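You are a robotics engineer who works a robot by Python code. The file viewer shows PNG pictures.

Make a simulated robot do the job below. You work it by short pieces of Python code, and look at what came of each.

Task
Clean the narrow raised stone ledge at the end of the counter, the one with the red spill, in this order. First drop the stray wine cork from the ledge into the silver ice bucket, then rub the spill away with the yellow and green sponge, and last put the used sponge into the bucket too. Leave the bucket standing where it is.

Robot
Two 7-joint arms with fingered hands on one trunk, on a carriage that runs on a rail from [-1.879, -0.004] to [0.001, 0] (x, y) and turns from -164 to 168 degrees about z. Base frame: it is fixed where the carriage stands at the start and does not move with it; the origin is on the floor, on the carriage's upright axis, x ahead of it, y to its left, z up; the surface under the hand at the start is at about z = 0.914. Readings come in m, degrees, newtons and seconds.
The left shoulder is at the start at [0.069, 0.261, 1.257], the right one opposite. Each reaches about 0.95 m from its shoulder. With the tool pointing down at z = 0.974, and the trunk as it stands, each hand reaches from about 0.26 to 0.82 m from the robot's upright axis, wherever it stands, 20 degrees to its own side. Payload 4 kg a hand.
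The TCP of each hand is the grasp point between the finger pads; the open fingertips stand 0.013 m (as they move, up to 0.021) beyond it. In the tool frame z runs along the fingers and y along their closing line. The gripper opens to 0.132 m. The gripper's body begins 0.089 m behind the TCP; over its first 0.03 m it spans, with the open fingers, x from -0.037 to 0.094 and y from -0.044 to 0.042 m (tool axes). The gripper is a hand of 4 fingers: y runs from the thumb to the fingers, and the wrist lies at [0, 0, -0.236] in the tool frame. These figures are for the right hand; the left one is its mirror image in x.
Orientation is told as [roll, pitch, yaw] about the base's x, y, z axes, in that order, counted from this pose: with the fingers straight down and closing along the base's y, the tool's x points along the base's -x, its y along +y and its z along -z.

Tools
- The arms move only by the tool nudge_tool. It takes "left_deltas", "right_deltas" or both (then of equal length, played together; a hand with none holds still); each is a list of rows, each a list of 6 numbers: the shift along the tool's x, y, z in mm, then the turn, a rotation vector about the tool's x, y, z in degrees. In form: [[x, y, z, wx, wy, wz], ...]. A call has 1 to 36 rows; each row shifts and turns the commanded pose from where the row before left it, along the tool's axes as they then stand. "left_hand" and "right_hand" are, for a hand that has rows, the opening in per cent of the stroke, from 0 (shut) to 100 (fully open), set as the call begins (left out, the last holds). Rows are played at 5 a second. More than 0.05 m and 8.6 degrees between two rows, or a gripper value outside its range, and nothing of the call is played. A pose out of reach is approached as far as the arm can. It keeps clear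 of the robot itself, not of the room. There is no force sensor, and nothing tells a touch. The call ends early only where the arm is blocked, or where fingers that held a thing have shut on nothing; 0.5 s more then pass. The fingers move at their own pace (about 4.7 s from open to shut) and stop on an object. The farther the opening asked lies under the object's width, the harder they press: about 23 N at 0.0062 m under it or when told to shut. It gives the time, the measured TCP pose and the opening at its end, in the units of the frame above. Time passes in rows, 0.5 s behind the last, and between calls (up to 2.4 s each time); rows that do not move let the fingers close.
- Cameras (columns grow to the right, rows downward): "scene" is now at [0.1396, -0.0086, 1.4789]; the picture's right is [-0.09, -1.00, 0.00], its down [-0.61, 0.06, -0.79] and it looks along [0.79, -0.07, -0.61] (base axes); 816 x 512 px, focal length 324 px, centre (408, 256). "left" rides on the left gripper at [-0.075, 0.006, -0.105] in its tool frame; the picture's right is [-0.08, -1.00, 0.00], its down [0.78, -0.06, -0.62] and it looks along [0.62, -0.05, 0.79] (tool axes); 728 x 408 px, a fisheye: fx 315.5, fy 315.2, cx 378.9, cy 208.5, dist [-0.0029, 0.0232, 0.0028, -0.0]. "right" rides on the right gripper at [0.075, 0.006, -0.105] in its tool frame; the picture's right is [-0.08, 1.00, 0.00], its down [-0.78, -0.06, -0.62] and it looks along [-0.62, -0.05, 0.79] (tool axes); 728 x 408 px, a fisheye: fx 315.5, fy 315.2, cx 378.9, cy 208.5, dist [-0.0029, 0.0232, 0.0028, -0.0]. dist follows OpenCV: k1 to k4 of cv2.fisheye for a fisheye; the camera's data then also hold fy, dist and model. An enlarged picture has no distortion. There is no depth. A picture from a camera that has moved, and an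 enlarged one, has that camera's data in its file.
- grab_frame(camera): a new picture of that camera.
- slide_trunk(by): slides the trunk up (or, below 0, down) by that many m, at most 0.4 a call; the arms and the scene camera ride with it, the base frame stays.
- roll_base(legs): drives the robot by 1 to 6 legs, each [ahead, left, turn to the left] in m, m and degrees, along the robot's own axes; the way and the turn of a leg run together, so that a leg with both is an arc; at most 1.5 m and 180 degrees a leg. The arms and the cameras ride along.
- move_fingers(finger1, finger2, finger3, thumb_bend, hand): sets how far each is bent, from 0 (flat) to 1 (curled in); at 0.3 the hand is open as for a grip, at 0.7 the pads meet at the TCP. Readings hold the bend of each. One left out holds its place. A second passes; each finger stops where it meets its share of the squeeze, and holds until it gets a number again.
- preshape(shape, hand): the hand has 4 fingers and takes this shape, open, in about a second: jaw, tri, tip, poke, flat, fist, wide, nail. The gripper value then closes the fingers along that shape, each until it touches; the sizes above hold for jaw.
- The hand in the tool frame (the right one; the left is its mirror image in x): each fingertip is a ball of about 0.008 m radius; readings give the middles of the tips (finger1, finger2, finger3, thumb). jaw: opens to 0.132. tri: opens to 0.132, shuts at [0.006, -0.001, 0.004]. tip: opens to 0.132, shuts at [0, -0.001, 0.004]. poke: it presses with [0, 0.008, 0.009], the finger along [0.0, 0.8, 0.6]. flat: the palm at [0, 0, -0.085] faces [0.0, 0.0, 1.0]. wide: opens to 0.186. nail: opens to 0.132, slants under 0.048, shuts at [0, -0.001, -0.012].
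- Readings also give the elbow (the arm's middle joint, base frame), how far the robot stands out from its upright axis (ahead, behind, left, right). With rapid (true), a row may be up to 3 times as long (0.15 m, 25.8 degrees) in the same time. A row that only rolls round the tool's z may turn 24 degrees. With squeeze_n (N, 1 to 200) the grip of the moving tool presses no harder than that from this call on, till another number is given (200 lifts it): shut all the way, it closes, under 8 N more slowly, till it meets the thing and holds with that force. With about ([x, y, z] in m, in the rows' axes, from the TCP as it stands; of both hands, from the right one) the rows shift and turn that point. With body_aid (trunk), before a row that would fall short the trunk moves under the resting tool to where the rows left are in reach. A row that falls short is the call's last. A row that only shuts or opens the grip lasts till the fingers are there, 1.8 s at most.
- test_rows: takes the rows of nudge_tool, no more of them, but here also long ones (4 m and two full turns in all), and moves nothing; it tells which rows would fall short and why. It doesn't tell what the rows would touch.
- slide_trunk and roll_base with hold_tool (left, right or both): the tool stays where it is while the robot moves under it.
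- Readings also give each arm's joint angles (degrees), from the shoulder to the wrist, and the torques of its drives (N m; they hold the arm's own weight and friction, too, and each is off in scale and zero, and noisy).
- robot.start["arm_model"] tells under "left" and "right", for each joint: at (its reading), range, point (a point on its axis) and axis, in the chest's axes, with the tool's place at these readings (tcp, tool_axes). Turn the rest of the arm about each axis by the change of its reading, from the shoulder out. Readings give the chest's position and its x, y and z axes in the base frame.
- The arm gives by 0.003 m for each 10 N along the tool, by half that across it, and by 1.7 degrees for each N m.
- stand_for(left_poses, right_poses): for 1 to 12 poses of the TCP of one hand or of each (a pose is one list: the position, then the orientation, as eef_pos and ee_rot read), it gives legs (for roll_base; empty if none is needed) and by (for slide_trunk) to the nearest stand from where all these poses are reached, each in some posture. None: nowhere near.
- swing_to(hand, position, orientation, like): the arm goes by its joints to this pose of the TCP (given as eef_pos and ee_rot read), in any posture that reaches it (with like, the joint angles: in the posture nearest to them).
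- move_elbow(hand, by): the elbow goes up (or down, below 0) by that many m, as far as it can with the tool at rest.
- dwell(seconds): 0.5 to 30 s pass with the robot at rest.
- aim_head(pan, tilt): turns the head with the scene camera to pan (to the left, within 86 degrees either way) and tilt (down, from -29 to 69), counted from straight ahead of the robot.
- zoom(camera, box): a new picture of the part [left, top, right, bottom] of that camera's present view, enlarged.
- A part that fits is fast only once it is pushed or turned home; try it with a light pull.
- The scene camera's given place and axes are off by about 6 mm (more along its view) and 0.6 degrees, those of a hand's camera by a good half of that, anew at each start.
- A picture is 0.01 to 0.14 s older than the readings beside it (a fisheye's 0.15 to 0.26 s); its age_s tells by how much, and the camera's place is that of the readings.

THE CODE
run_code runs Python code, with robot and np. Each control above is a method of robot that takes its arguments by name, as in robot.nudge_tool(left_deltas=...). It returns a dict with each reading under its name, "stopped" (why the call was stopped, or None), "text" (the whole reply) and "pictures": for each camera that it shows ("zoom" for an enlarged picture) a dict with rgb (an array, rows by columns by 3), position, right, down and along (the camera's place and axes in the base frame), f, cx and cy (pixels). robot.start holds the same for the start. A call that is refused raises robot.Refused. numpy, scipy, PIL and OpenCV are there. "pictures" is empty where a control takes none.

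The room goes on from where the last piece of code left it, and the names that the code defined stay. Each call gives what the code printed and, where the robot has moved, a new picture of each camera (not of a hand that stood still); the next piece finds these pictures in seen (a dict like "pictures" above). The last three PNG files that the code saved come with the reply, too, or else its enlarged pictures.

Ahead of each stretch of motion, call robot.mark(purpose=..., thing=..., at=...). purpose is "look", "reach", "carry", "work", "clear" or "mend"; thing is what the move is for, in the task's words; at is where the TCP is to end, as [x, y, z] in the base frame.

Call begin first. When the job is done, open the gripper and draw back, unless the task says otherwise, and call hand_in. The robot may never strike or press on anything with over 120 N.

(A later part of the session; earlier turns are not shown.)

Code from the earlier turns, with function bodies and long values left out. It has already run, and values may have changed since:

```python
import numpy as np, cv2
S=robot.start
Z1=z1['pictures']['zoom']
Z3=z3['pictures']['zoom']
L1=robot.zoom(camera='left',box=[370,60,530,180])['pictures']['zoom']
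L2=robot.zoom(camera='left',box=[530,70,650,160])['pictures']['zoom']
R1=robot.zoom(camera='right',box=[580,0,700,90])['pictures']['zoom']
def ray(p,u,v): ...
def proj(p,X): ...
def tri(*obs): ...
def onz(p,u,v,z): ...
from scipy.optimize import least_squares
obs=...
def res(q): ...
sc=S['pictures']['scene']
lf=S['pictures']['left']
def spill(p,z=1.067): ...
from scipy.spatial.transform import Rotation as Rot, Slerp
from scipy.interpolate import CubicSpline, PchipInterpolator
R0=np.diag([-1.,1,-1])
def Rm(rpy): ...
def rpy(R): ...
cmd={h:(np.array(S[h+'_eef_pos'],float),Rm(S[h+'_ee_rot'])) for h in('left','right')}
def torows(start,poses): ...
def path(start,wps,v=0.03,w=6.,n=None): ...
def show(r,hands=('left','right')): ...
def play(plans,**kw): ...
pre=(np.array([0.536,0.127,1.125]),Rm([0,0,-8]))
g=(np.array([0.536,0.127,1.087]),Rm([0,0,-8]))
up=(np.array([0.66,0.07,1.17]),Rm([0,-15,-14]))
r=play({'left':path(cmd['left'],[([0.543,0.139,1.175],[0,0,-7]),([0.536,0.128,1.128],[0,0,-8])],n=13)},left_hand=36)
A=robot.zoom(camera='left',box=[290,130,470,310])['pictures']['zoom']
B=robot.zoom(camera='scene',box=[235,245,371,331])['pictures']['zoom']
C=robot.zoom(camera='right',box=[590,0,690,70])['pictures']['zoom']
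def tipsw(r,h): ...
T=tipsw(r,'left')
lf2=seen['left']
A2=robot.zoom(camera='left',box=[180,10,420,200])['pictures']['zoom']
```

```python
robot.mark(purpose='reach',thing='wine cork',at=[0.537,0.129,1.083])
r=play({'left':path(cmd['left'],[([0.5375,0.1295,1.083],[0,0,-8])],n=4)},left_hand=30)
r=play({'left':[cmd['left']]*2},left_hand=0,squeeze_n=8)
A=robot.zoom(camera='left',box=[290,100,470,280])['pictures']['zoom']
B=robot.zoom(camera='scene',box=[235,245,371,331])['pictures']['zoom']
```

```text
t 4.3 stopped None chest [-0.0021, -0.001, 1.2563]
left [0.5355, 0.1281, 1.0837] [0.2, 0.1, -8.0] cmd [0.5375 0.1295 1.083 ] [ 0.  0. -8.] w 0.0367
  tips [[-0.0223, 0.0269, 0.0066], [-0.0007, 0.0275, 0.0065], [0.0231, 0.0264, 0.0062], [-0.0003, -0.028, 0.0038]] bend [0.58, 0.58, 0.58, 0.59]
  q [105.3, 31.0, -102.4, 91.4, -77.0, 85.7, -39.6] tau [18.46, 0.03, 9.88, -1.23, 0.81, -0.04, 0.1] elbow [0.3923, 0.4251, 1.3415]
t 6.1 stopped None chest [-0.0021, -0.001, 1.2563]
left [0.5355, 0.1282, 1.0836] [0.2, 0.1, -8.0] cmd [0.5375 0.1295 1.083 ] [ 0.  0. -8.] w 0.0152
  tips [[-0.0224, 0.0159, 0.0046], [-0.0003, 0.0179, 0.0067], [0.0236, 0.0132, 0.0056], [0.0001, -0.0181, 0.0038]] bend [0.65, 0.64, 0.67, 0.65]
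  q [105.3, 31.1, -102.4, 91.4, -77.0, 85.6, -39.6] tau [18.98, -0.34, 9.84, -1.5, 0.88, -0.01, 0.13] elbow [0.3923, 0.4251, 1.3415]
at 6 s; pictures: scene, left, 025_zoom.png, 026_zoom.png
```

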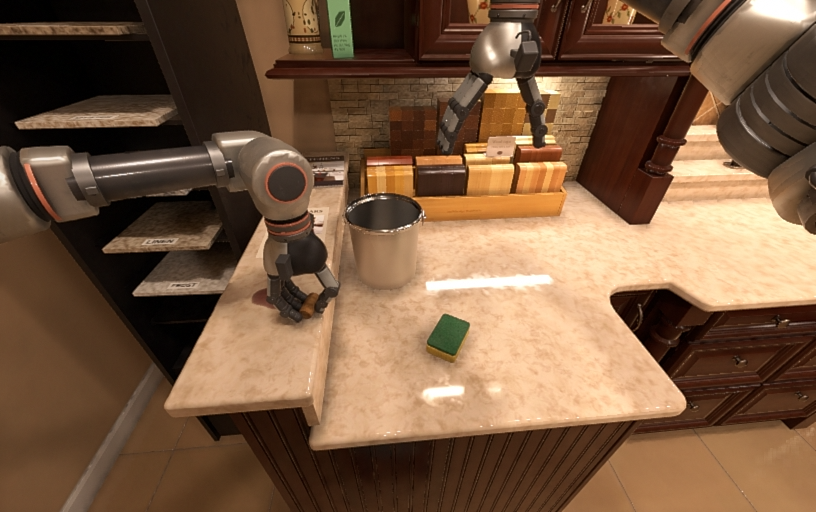

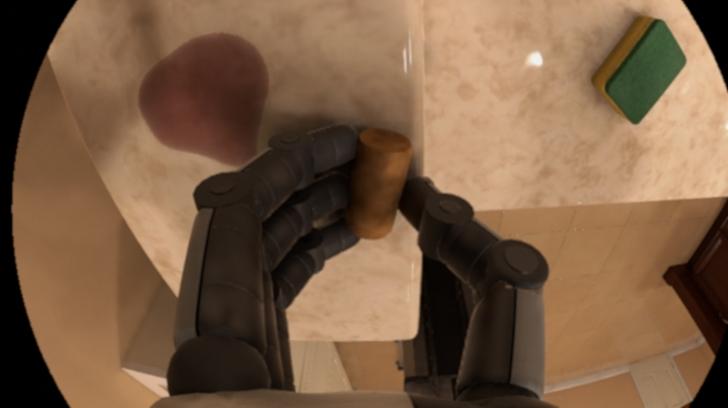

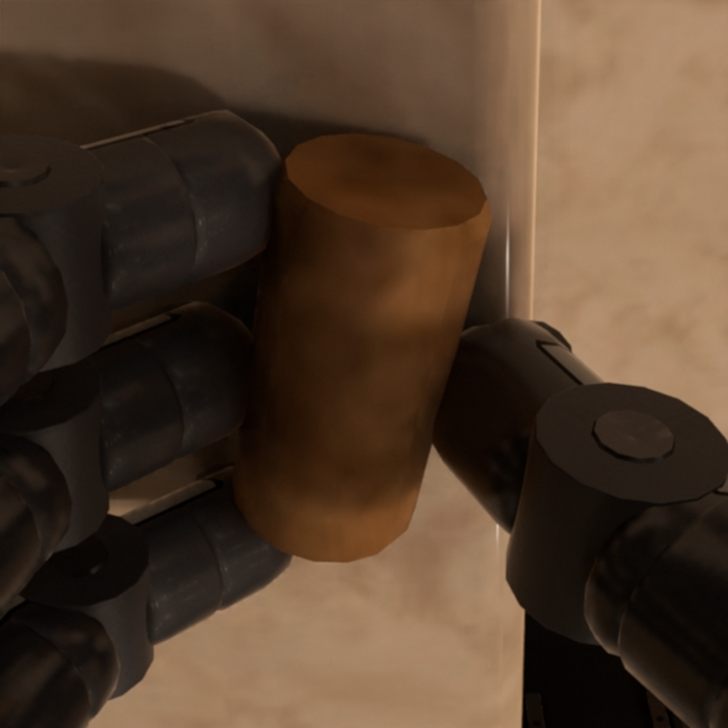

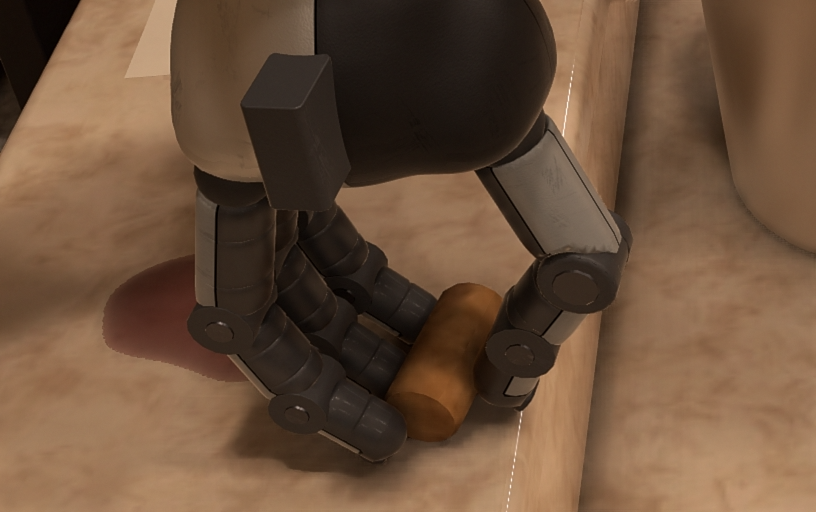

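```python
robot.mark(purpose='carry',thing='wine cork',at=[0.815,-0.008,1.10])
P=path(cmd['left'],[([0.541,0.129,1.118],[0,0,-8]),([0.63,0.088,1.165],[0,-10,-12]),([0.765,0.018,1.155],[0,-25,-18]),([0.815,-0.008,1.10],[0,-32,-20])],n=16)
print(np.round(torows(cmd['left'],P),1))
print(robot.test_rows(left_deltas=torows(cmd['left'],P))['text'])
r=play({'left':P})
B=robot.zoom(camera='scene',box=[300,150,490,270])['pictures']['zoom']
C=robot.zoom(camera='right',box=[420,120,580,280])['pictures']['zoom']
```

```text
[[ -0.1   0.   -4.7   0.    0.    0. ]
 [ -0.9   0.  -13.8   0.    0.    0. ]
 [ -2.9  -0.  -17.8   0.   -0.    0. ]
 [-14.9  -3.7 -18.2   0.   -1.4   0.5]
 [-29.3  -8.4 -15.4   0.1  -3.2   1.3]
 [-33.9  -9.4  -7.2   0.1  -3.7   1.5]
 [-29.4  -7.7   2.6   0.2  -3.1   1.2]
 [-29.4  -7.7   6.6   0.3  -3.    1.2]
 [-29.9  -7.6   9.2   0.4  -3.1   1.2]
 [-28.7  -7.   11.4   0.4  -3.    1.2]
 [-25.7  -5.8  12.9   0.4  -3.    1.1]
 [-20.8  -4.5  15.1   0.4  -2.8   0.9]
 [-11.1  -3.4  25.7   0.3  -2.6   0.7]
 [ -3.5  -2.   22.6   0.3  -1.8   0.4]
 [ -0.9  -1.1  13.9   0.1  -1.1   0.2]
 [ -0.2  -0.3   4.6   0.   -0.4   0.1]]
every row is in reach
left fingertips at the last pose, as now bent (base frame): [[0.841, -0.001, 1.108], [0.824, 0.008, 1.095], [0.804, 0.01, 1.084], [0.811, -0.026, 1.097]]
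t 9.8 stopped None chest [-0.002, -0.001, 1.2558]
left [0.8138, -0.0067, 1.1003] [-0.1, -31.8, -19.6] cmd [ 0.815 -0.008  1.1  ] [  0. -32. -20.] w 0.0155
  tips [[-0.0224, 0.0159, 0.0046], [-0.0003, 0.0179, 0.0067], [0.0236, 0.0131, 0.0033], [0.0001, -0.0181, 0.0038]] bend [0.65, 0.64, 0.67, 0.65]
  q [97.1, 2.4, -97.9, 36.2, -87.8, 60.4, -74.2] tau [24.38, 0.55, 6.92, -1.57, 0.69, -0.55, 0.11] elbow [0.4413, 0.2467, 1.3001]
at 10 s; pictures: scene, left, 030_zoom.png, 031_zoom.png
```

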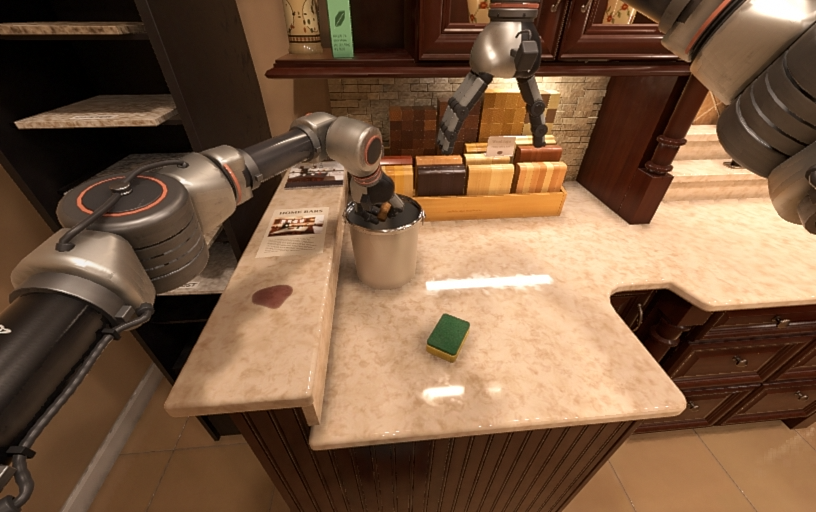

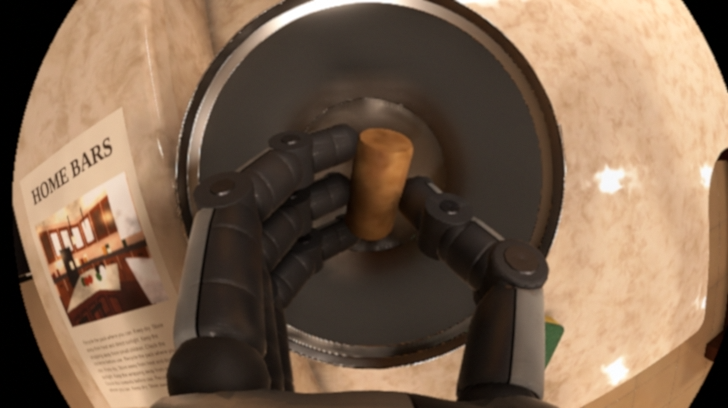

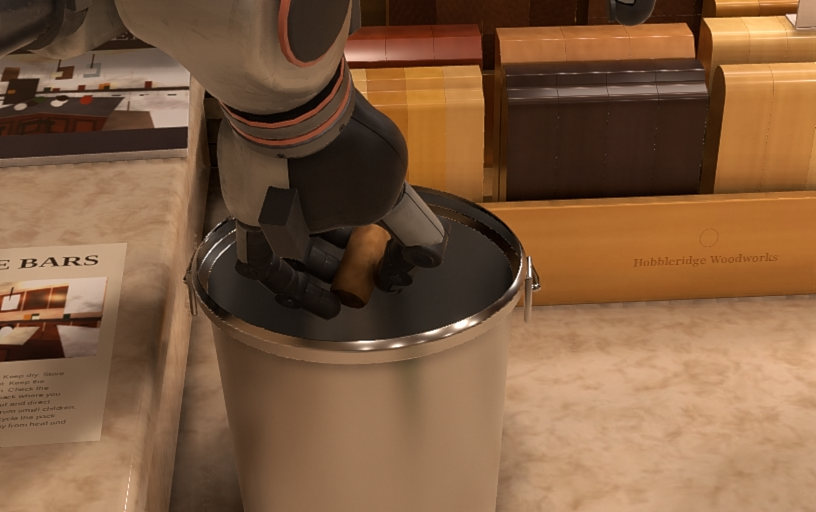

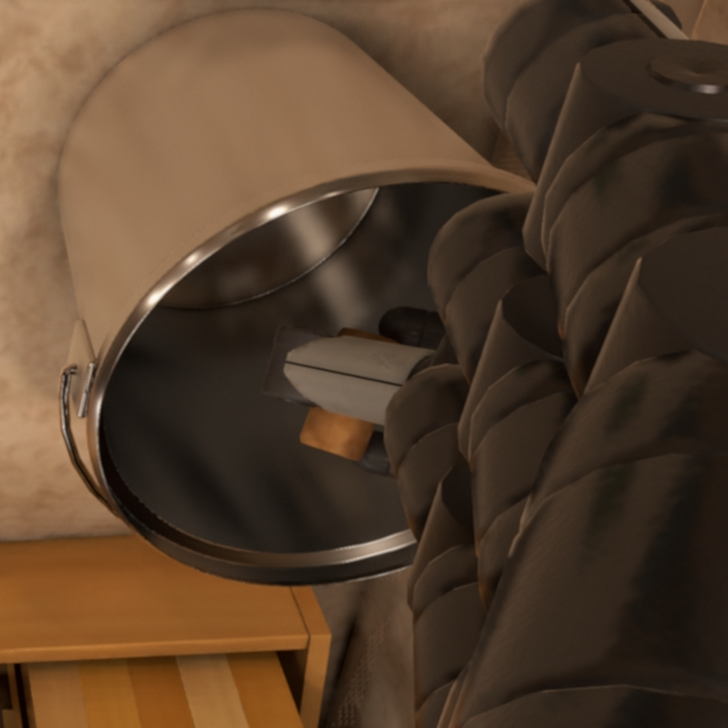

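```python
lf3=seen['left']
robot.mark(purpose='clear',thing='wine cork',at=[0.815,-0.008,1.10])
r=play({'left':[cmd['left']]},left_hand=40)
obs.append((lf3,[(178,160),(195,85),(245,25),(490,28),(540,85),(562,160),(552,235),(380,366),(300,350),(450,352)]))
f=least_squares(res,[.8,0,1.1,.09]);print(f.x,np.round(f.fun,4))
obs0=obs;obs=obs0[1:];f=least_squares(res,[.8,0,1.1,.09]);print(f.x,np.round(f.fun,4))
```

```text
t 11.3 stopped None chest [-0.0021, -0.001, 1.2558]
left [0.8138, -0.007, 1.1007] [-0.1, -31.8, -19.6] cmd [ 0.815 -0.008  1.1  ] [  0. -32. -20.] w 0.052
  tips [[-0.0226, 0.0345, 0.0055], [-0.0004, 0.0344, 0.005], [0.0233, 0.0339, 0.005], [0.0004, -0.0353, 0.0037]] bend [0.54, 0.54, 0.54, 0.54]
  q [97.1, 2.4, -97.9, 36.1, -87.8, 60.4, -74.2] tau [24.04, 1.17, 7.01, -1.34, 0.72, -0.48, 0.11] elbow [0.441, 0.2435, 1.2991]
[ 0.82306715 -0.00958659  1.09435183  0.0934172 ] [-0.0054  0.0075 -0.0004  0.0016 -0.0098 -0.0005 -0.002   0.0076 -0.003
 -0.0042 -0.0042 -0.0029  0.0015  0.0053  0.0074  0.0009 -0.0002 -0.0036
  0.0028  0.0038  0.0029  0.001   0.0031  0.0044  0.002  -0.0061 -0.0049
 -0.0043 -0.0038  0.0013  0.0008  0.0016]
[ 0.82277761 -0.00684496  1.09781659  0.09253822] [ 0.0012  0.0008 -0.0001 -0.0008  0.0032  0.0028  0.0031  0.0017  0.0002
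 -0.0037  0.0037  0.0043  0.0028  0.0005 -0.0009  0.0011 -0.0004 -0.0053
 -0.0038 -0.0033 -0.0033 -0.0013 -0.0026 -0.    ]
at 11 s; pictures: scene, left
```

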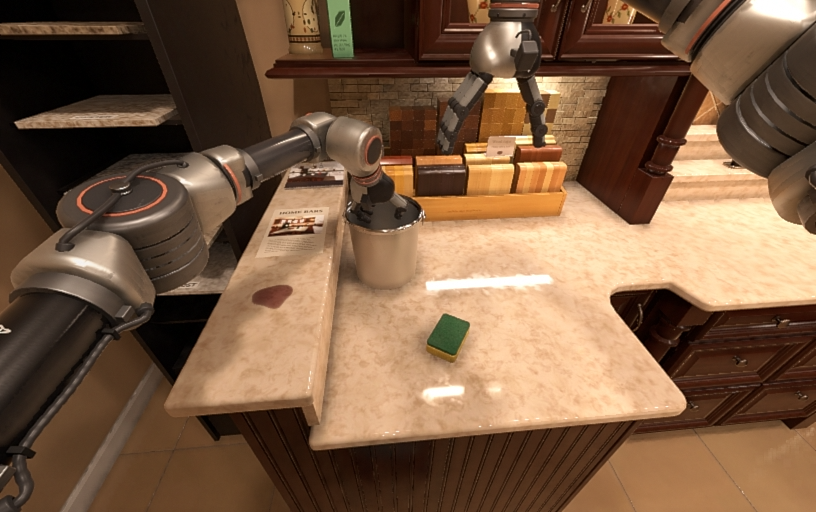

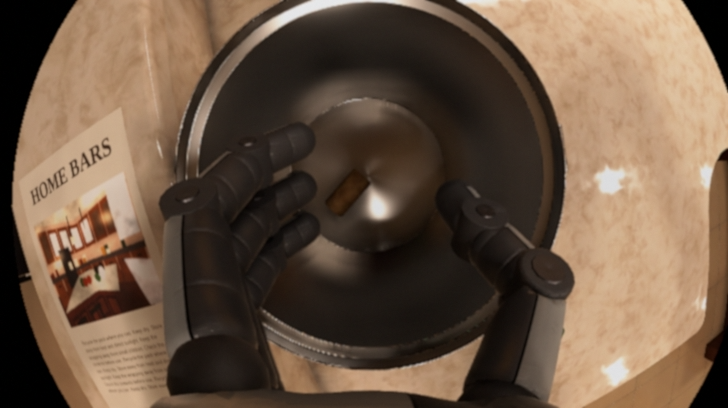

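```python
print('cabinet corner',tri((lf,140,313),(lf2,127,355)))
PL=path(cmd['left'],[([0.775,0.008,1.16],[0,-28,-18]),([0.66,0.2,1.21],[0,-12,5]),([0.56,0.48,1.21],[0,0,40])],n=20)
PR=path(cmd['right'],[([0.575,-0.15,1.09],[0,0,-27]),([0.564,-0.131,0.985],[0,0,-33.6])],n=20)
print(np.abs(torows(cmd['left'],PL)).max(0))
print(robot.test_rows(left_deltas=torows(cmd['left'],PL),right_deltas=torows(cmd['right'],PR))['text'])
ex=[(np.array([0.564,-0.131,0.935]),Rm([0,0,-33.6])),(np.array([0.564,-0.08,1.12]),Rm([0,0,-15])),(np.array([0.52,0.24,1.088]),Rm([0,0,0])),(np.array([0.63,0.24,1.088]),Rm([0,0,0])),(np.array([0.7,0.1,1.17]),Rm([0,-15,10])),(np.array([0.82,-0.007,1.08]),Rm([0,-30,18]))]
print(robot.test_rows(left_deltas=torows(cmd['left'],PL+[PL[-1]]*len(ex)),right_deltas=torows(cmd['right'],PR+ex))['text'])
```

```text
cabinet corner (array([-0.3128,  1.1501,  0.9037]), [0.0051, 0.0051])
[21.25091051 39.07852809 26.98270846  1.53734811  2.92660693  4.67498384]
every row is in reach
left fingertips at the last pose, as now bent (base frame): [[0.556, 0.521, 1.205], [0.538, 0.506, 1.205], [0.521, 0.491, 1.205], [0.583, 0.452, 1.206]]
right fingertips at the last pose, as now bent (base frame): [[0.585, -0.056, 0.981], [0.604, -0.068, 0.981], [0.624, -0.081, 0.981], [0.522, -0.192, 0.982]]
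right hand would fall short: row 23, 24, 25 (row 23: joint 2 at its end (1 is at the shoulder); short by 0.021 m and 1.0 degrees; the last pose is in reach with the trunk moved by 0.15 m; with body_aid the robot looks for a place from which the rows are in reach)
left fingertips at the last pose, as now bent (base frame): [[0.556, 0.521, 1.205], [0.538, 0.506, 1.205], [0.521, 0.491, 1.205], [0.583, 0.452, 1.206]]
right fingertips at the last pose, as now bent (base frame): [[0.78, 0.059, 1.065], [0.799, 0.065, 1.077], [0.818, 0.071, 1.088], [0.845, -0.077, 1.077]]
at 11 s; pictures: scene
```

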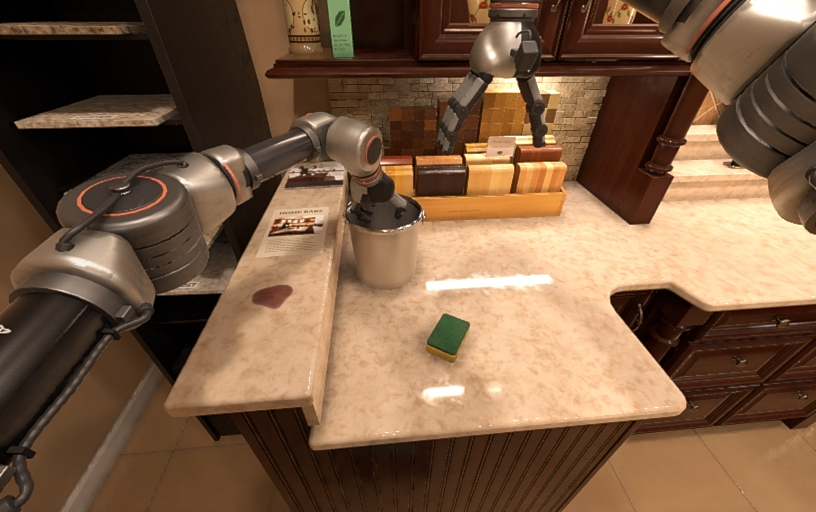

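```python
PL=path(cmd['left'],[([0.778,0.0,1.155],[0,-28,-20]),([0.67,-0.05,1.15],[0,-14,-26]),([0.582,-0.118,1.065],[0,-2,-32]),([0.566,-0.130,0.985],[0,0,-33.6])],n=18)
PR=path(cmd['right'],[([0.56,-0.43,1.30],[0,0,35])],n=11);PR=PR+[PR[-1]]*(len(PL)-len(PR))
print(np.abs(torows(cmd['left'],PL)).max(0),np.abs(torows(cmd['right'],PR)).max(0))
ex=[(np.array([0.566,-0.130,0.935]),Rm([0,0,-33.6])),(np.array([0.564,-0.06,1.12]),Rm([0,0,-20])),(np.array([0.52,0.24,1.088]),Rm([0,0,0])),(np.array([0.63,0.17,1.088]),Rm([0,0,0])),(np.array([0.7,0.1,1.17]),Rm([0,-15,-10])),(np.array([0.825,-0.008,1.06]),Rm([0,-28,-20]))]
print(robot.test_rows(left_deltas=torows(cmd['left'],PL+ex),right_deltas=torows(cmd['right'],PR+[PR[-1]]*len(ex)))['text'])
```

```text
[20.49696408 25.61016365 24.36211326  0.69193965  3.8833274   1.77289956] [20.04682748 28.68754052  3.02665127  0.          0.          4.1017552 ]
every row is in reach
left fingertips at the last pose, as now bent (base frame): [[0.858, 0.016, 1.066], [0.839, 0.023, 1.056], [0.82, 0.03, 1.045], [0.814, -0.043, 1.056]]
right fingertips at the last pose, as now bent (base frame): [[0.498, -0.382, 1.296], [0.517, -0.368, 1.296], [0.536, -0.355, 1.296], [0.603, -0.491, 1.297]]
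at 11 s; pictures: scene
```

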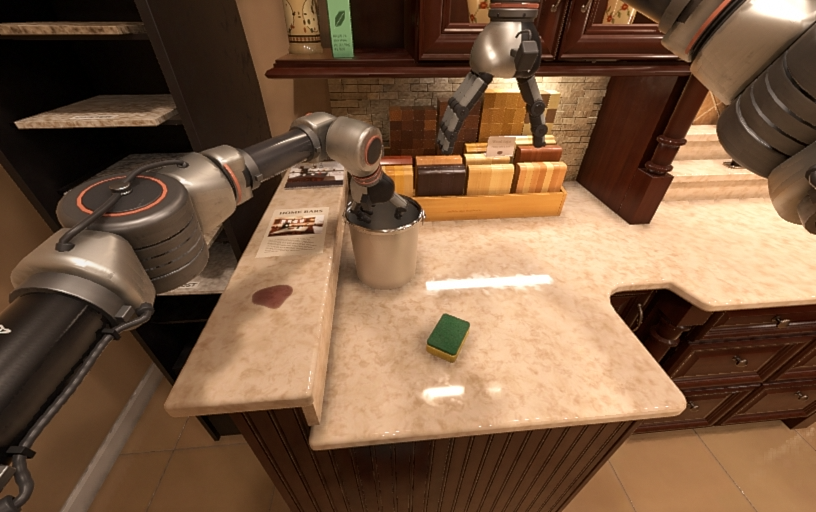

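```python
dm=[]
for (p,R),(q,Q) in zip([cmd['left']]+PL,[cmd['right']]+PR):
    w=p-0.236*R[:,2]
    pts=q+np.array([[0,.08,0],[0,.07,-.06],[0,.04,-.12],[.09,0,-.1]])@Q.T
    dm.append(np.linalg.norm(pts-w,axis=1).min())
print(np.round(dm,3))
assert min(dm)>0.135
robot.mark(purpose='reach',thing='yellow and green sponge',at=[0.565,-0.131,0.936])
r=play({'left':PL,'right':PR},left_hand=68)
A=robot.zoom(camera='left',box=[260,20,500,240])['pictures']['zoom']
B=robot.zoom(camera='scene',box=[380,285,516,371])['pictures']['zoom']
```

```text
[0.154 0.16  0.178 0.21  0.242 0.267 0.285 0.298 0.309 0.322 0.318 0.299
 0.276 0.259 0.251 0.248 0.249 0.252 0.253]
t 15.2 stopped None chest [-0.002, -0.0009, 1.2567]
left [0.5654, -0.131, 0.9836] [0.2, -0.1, -33.6] cmd [ 0.566 -0.13   0.985] [  0.    0.  -33.6] w 0.0886
  tips [[-0.023, 0.0534, 0.0067], [0.0001, 0.0539, 0.0052], [0.0233, 0.0534, 0.0059], [-0.0006, -0.0543, 0.0035]] bend [0.43, 0.43, 0.43, 0.44]
  q [93.0, -9.5, -103.7, 51.9, -79.0, 80.7, -63.4] tau [21.04, 1.45, 8.01, -0.84, 0.81, -0.05, 0.15] elbow [0.4304, 0.1691, 1.2651]
right [0.5591, -0.4302, 1.2997] [0.2, -0.1, 35.1] cmd [ 0.56 -0.43  1.3 ] [ 0.  0. 35.] w 0.1319
  tips [[0.0228, 0.0742, 0.0051], [-0.0007, 0.0738, 0.0044], [-0.0233, 0.0744, 0.0051], [-0.0002, -0.0757, 0.0032]] bend [0.3, 0.3, 0.3, 0.3]
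  q [132.1, 51.4, -114.0, 66.6, -70.4, 109.1, 68.0] tau [17.45, -8.79, 9.12, -2.79, 0.88, 0.05, -0.06] elbow [0.2657, -0.5351, 1.4174]
at 15 s; pictures: scene, right, left, 041_zoom.png, 042_zoom.png
```

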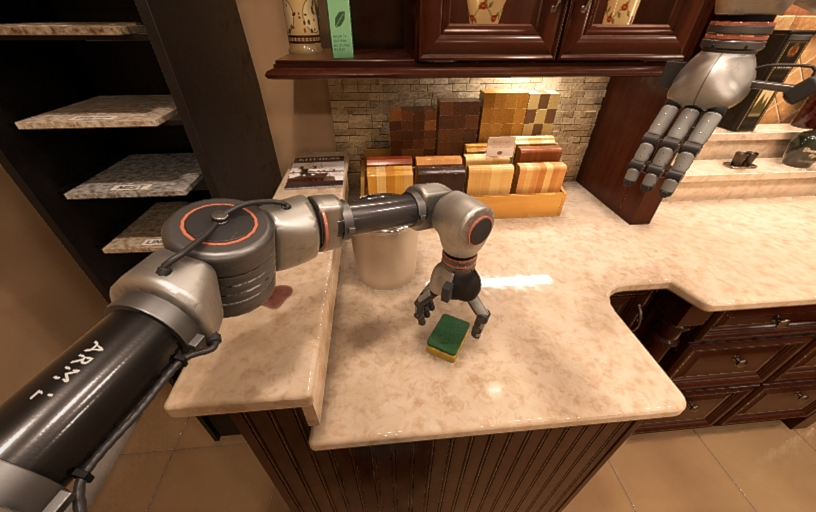

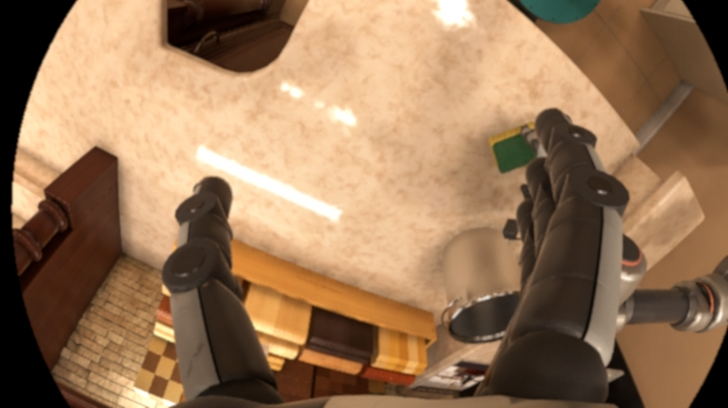

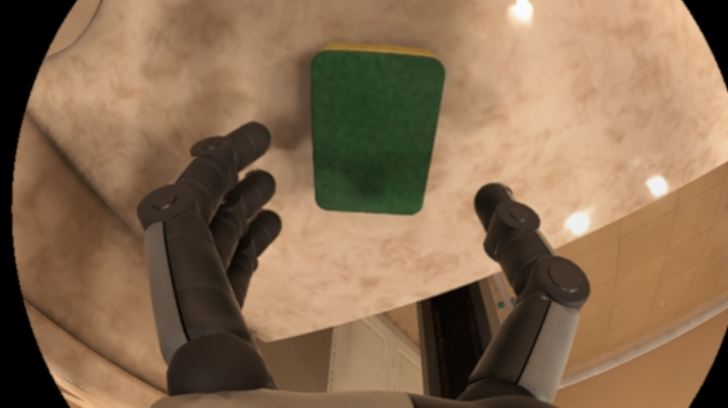

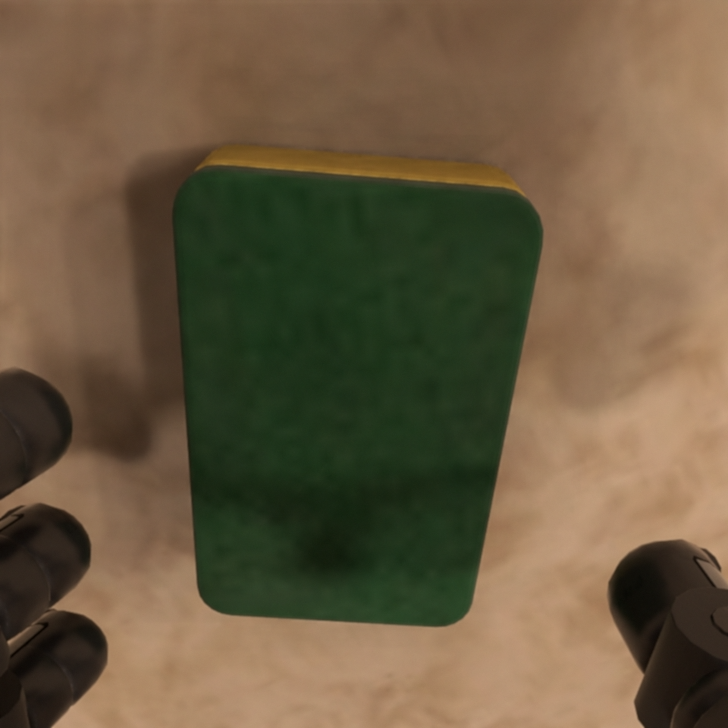

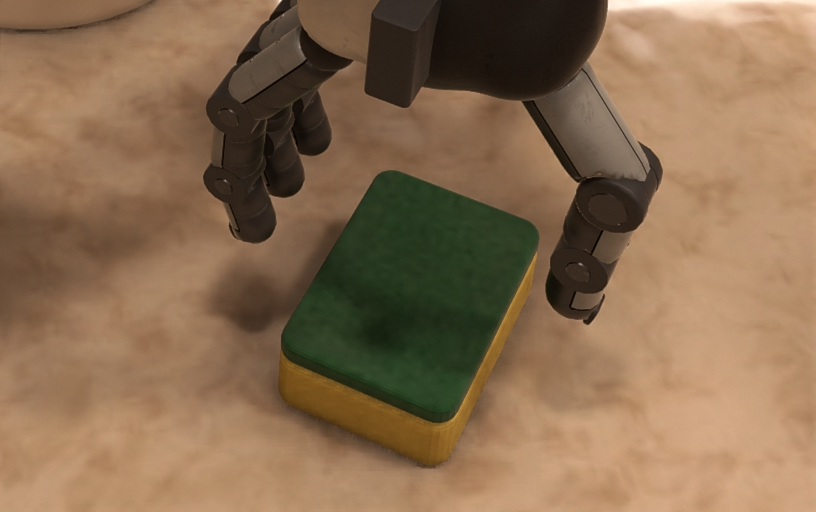

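```python
SA=A
cs=[(171,164),(547,191),(468,628),(199,613)]
for c,a,b in zip(cs,[(385,105),(547,166),(450,366),(275,290)],[(377,272),(443,367),(238,524),(166,441)]):
    print(tri((SA,*c),(Z3,*a)),tri((SA,*c),(L2,*b)))
K=np.array([onz(SA,*c,.943) for c in cs]);print(K,K.mean(0))
e=(K[0]-K[3]+K[1]-K[2])/2;print(np.linalg.norm(e),np.degrees(np.arctan2(e[1],e[0])),np.linalg.norm(K[0]-K[1]),np.linalg.norm(K[2]-K[3]))
print((K.mean(0)-r['left_eef_pos'])@Rm(r['left_ee_rot']))
SP2=np.array([onz(A2,u,v,1.067) for u,v in [(66,290),(85,232),(160,180),(265,160),(350,200),(401,300),(384,400),(372,468),(340,478),(250,445),(150,415),(95,355)]]);print(SP2.min(0),SP2.max(0))
```

```text
(array([ 0.6239, -0.132 ,  0.9435]), [0.0031, 0.0031]) (array([ 0.6231, -0.1287,  0.943 ]), [0.0022, 0.0022])
(array([ 0.5905, -0.1843,  0.9402]), [0.0038, 0.0038]) (array([ 0.5894, -0.1803,  0.945 ]), [0.0032, 0.0032])
(array([ 0.511 , -0.1328,  0.9404]), [0.003, 0.003]) (array([ 0.5085, -0.1307,  0.9415]), [0.0035, 0.0035])
(array([ 0.5465, -0.0802,  0.9415]), [0.0031, 0.0031]) (array([ 0.5445, -0.0762,  0.9404]), [0.0022, 0.0022])
[[ 0.6253 -0.129   0.943 ]
 [ 0.5922 -0.1803  0.943 ]
 [ 0.514  -0.1306  0.943 ]
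 [ 0.5484 -0.078   0.943 ]] [ 0.569975 -0.129475  0.943   ]
0.09246147846535872 -32.99399285766294 0.061051617505189816 0.06284998011137313
[-0.00289583  0.00366021  0.04061814]
[0.5458 0.169  1.067 ] [0.6069 0.2372 1.067 ]
at 15 s; pictures: none, as the robot has not moved
```

```python
robot.mark(purpose='reach',thing='yellow and green sponge',at=[0.569,-0.128,0.936])
r=play({'left':path(cmd['left'],[([0.569,-0.128,0.9365],[0,0,-33.2])],n=4)},left_hand=58)
r=play({'left':[cmd['left']]*2},left_hand=0,squeeze_n=20)
rg=r
A=robot.zoom(camera='left',box=[240,50,520,310])['pictures']['zoom'];AG=A
B=robot.zoom(camera='scene',box=[380,285,516,371])['pictures']['zoom']
```

```text
t 16.5 stopped None chest [-0.0021, -0.001, 1.2567]
left [0.5677, -0.1279, 0.937] [0.1, 0.0, -33.2] cmd [ 0.569  -0.128   0.9365] [  0.    0.  -33.2] w 0.0766
  tips [[-0.0227, 0.0456, 0.0061], [-0.0009, 0.0446, 0.0049], [0.0232, 0.0453, 0.0061], [-0.0002, -0.0482, 0.0036]] bend [0.47, 0.48, 0.47, 0.47]
  q [88.8, -10.0, -105.7, 50.0, -81.0, 77.5, -63.9] tau [20.5, 0.91, 7.81, -0.55, 0.8, -0.04, 0.06] elbow [0.4279, 0.1681, 1.24]
t 21.4 stopped None chest [-0.0022, -0.001, 1.2567]
left [0.5678, -0.1277, 0.9375] [0.0, 0.0, -33.2] cmd [ 0.569  -0.128   0.9365] [  0.    0.  -33.2] w 0.0223
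  tips [[-0.0233, -0.0008, 0.0047], [0.0001, -0.0014, 0.0032], [0.0231, -0.0023, 0.0055], [0.0002, -0.0395, 0.0032]] bend [0.73, 0.73, 0.74, 0.52]
  q [88.8, -9.9, -105.6, 50.0, -81.0, 77.5, -64.0] tau [20.6, 0.55, 7.52, -0.72, 0.73, 0.0, 0.12] elbow [0.4279, 0.1681, 1.24]
at 21 s; pictures: scene, left, 046_zoom.png, 047_zoom.png
```

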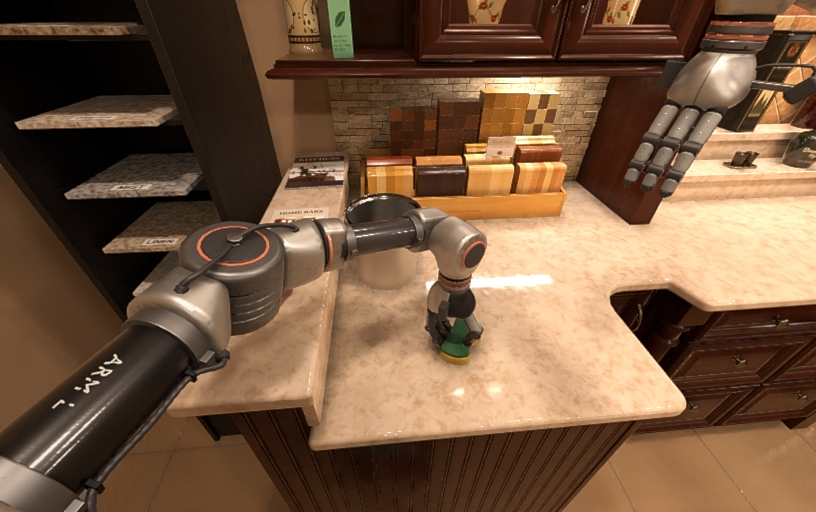

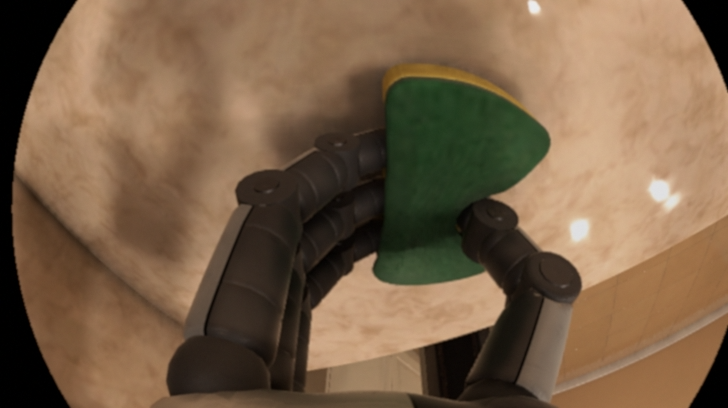

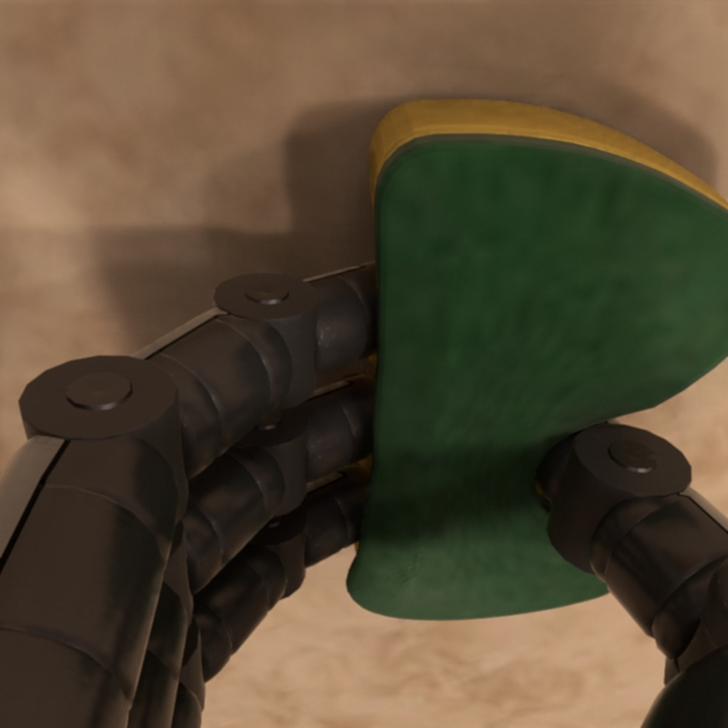

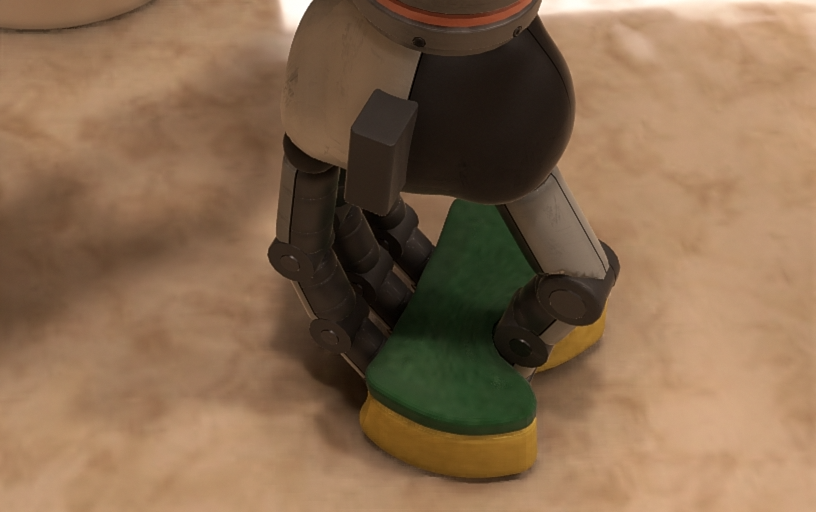

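```python
robot.mark(purpose='reach',thing='yellow and green sponge',at=[0.569,-0.128,0.936])
r=play({'left':[cmd['left']]},left_hand=29)
A=robot.zoom(camera='left',box=[240,50,560,310])['pictures']['zoom'];AG=A
B=robot.zoom(camera='scene',box=[380,285,516,371])['pictures']['zoom']
```

```text
t 23.1 stopped None chest [-0.0021, -0.001, 1.2567]
left [0.5679, -0.1277, 0.937] [0.1, 0.0, -33.2] cmd [ 0.569  -0.128   0.9365] [  0.    0.  -33.2] w 0.0339
  tips [[-0.0232, 0.0213, 0.0055], [-0.0004, 0.0206, 0.0034], [0.0229, 0.0217, 0.0056], [-0.0014, -0.0264, 0.0026]] bend [0.62, 0.62, 0.61, 0.59]
  q [88.8, -10.0, -105.7, 50.0, -81.0, 77.5, -63.9] tau [20.99, -0.13, 7.95, -0.72, 0.86, 0.0, 0.11] elbow [0.4279, 0.1681, 1.24]
at 23 s; pictures: scene, left, 050_zoom.png, 051_zoom.png
```

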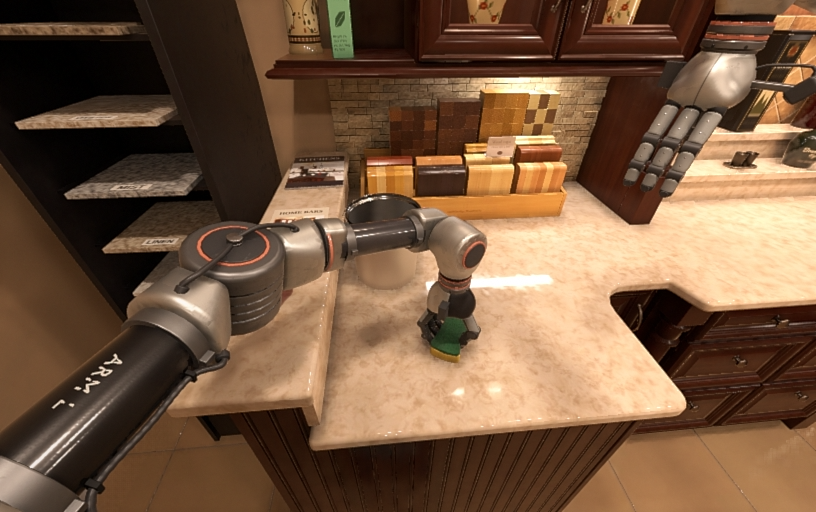

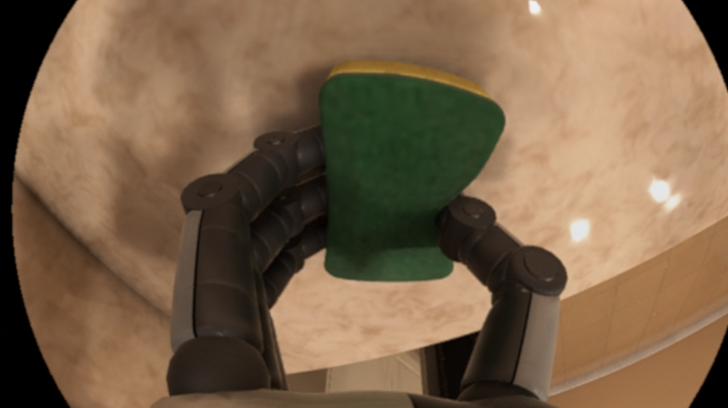

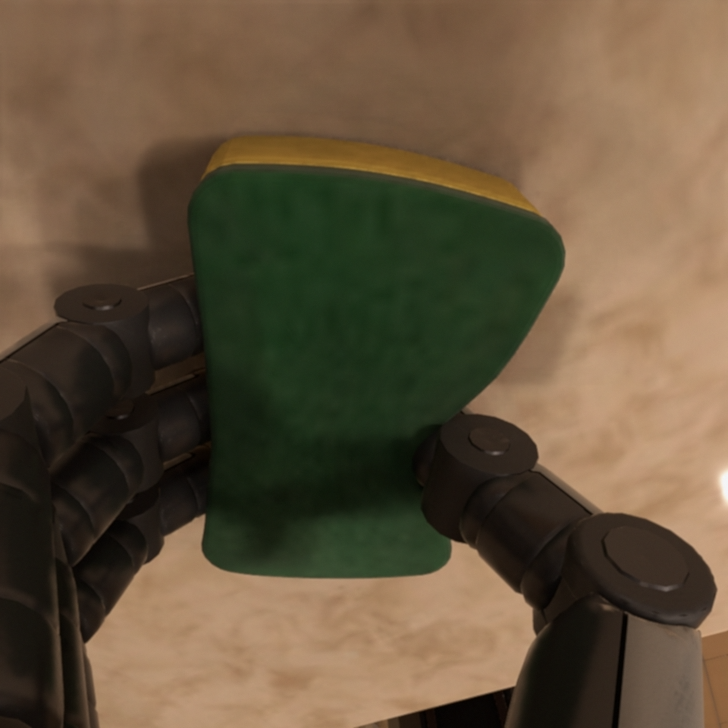

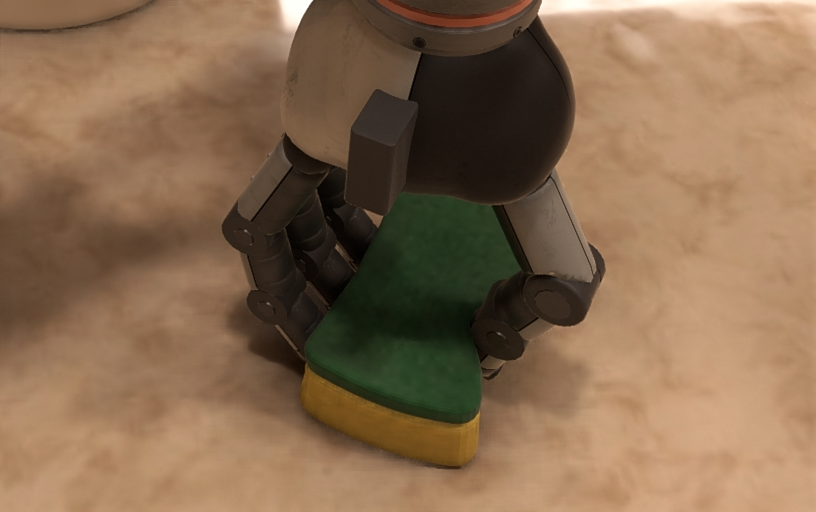

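```python
robot.mark(purpose='carry',thing='yellow and green sponge',at=[0.515,0.211,1.098])
P=path(cmd['left'],[([0.566,-0.120,1.01],[0,0,-31]),([0.548,-0.02,1.12],[0,0,-18]),([0.526,0.13,1.135],[0,0,-5]),([0.515,0.211,1.098],[0,0,0])],n=18)
print(np.abs(torows(cmd['left'],P)).max(0))
r=play({'left':P});rh=r
A=robot.zoom(camera='left',box=[240,50,560,310])['pictures']['zoom']
B=robot.zoom(camera='scene',box=[190,255,326,341])['pictures']['zoom']
```

```text
[1.56557519e+01 3.35740992e+01 3.11081482e+01 9.69604169e-17
 2.60698287e-17 3.38120025e+00]
t 27.6 stopped None chest [-0.0021, -0.0012, 1.2561]
left [0.514, 0.2115, 1.0972] [0.0, 0.0, -0.3] cmd [0.515 0.211 1.098] [-0.  0. -0.] w 0.0367
  tips [[-0.0224, 0.0243, 0.006], [-0.0003, 0.0224, 0.0063], [0.0226, 0.0252, 0.0064], [-0.0002, -0.0319, 0.0041]] bend [0.6, 0.6, 0.59, 0.57]
  q [107.4, 44.0, -101.9, 99.2, -77.7, 88.2, -36.6] tau [17.56, -2.05, 9.76, -1.52, 0.88, 0.1, 0.17] elbow [0.3458, 0.4981, 1.3337]
at 28 s; pictures: scene, left, 054_zoom.png, 055_zoom.png
```

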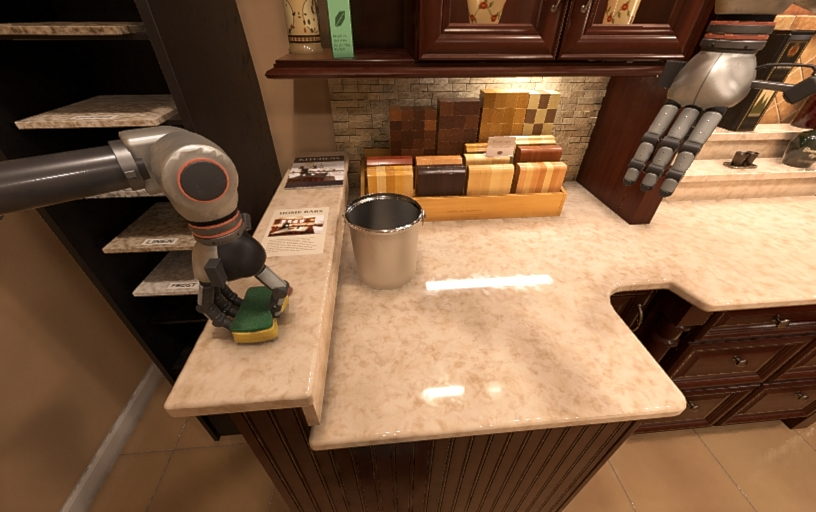

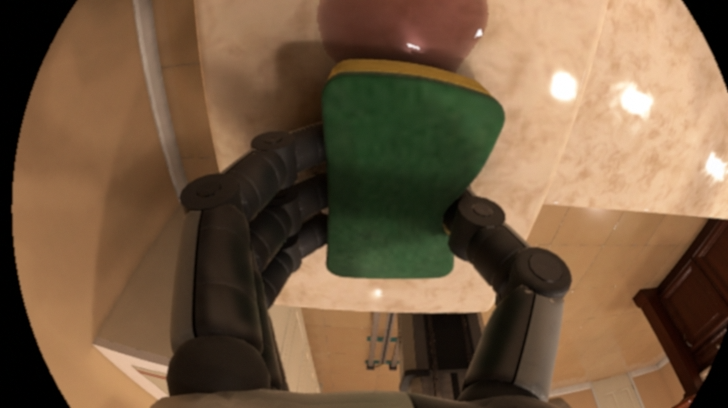

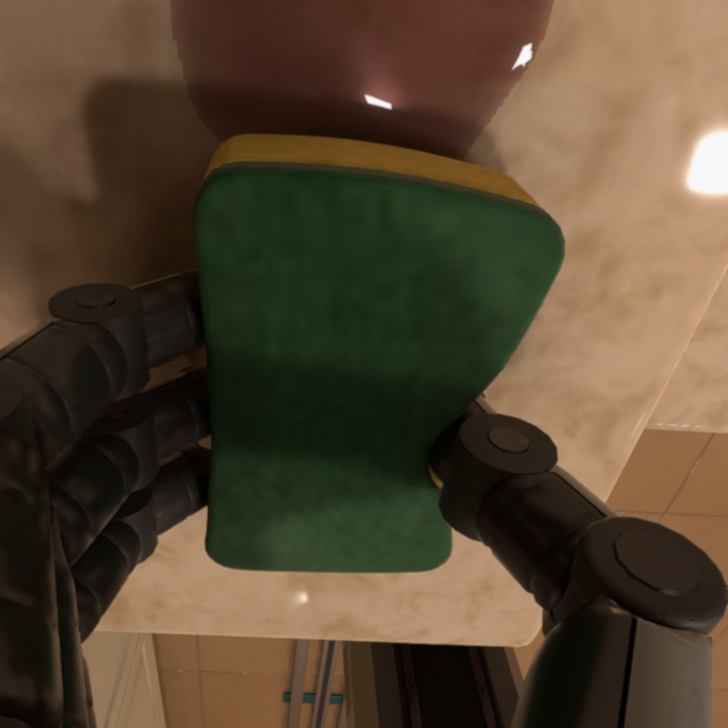

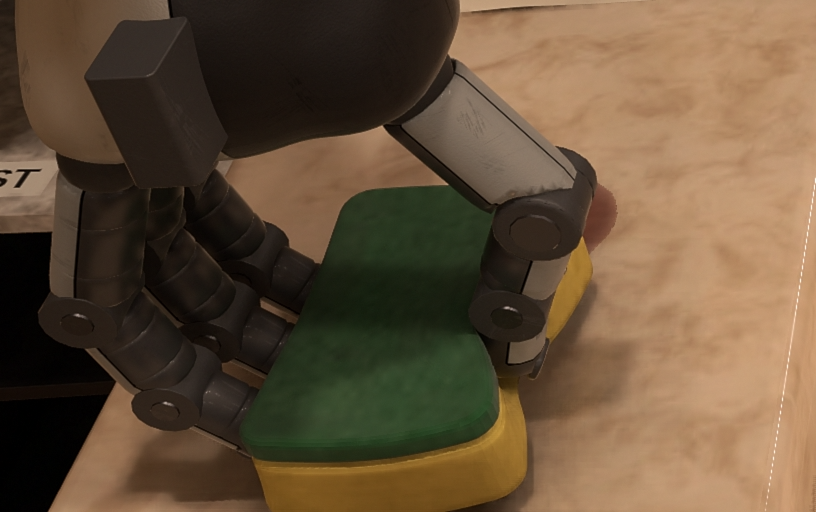

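```python
robot.mark(purpose='work',thing='red spill',at=[0.52,0.212,1.085])
r=play({'left':path(cmd['left'],[([0.52,0.212,1.085],[0,0,0])],n=3)})
A=robot.zoom(camera='left',box=[240,50,560,310])['pictures']['zoom']
B=robot.zoom(camera='scene',box=[190,270,326,356])['pictures']['zoom']
```

```text
t 28.6 stopped None chest [-0.0023, 0.0005, 1.2557]
left [0.5199, 0.2117, 1.0879] [0.0, -0.1, -0.3] cmd [0.52  0.212 1.085] [0. 0. 0.] w 0.039
  tips [[-0.0224, 0.0243, 0.006], [-0.0002, 0.024, 0.0058], [0.0226, 0.0252, 0.0064], [0.0, -0.0334, 0.0039]] bend [0.6, 0.61, 0.59, 0.56]
  q [106.3, 43.9, -102.2, 98.5, -78.6, 87.4, -37.1] tau [15.72, -1.8, 8.65, -1.4, 0.39, -0.2, 0.14] elbow [0.3494, 0.4972, 1.3332]
at 29 s; pictures: scene, left, 058_zoom.png, 059_zoom.png
```

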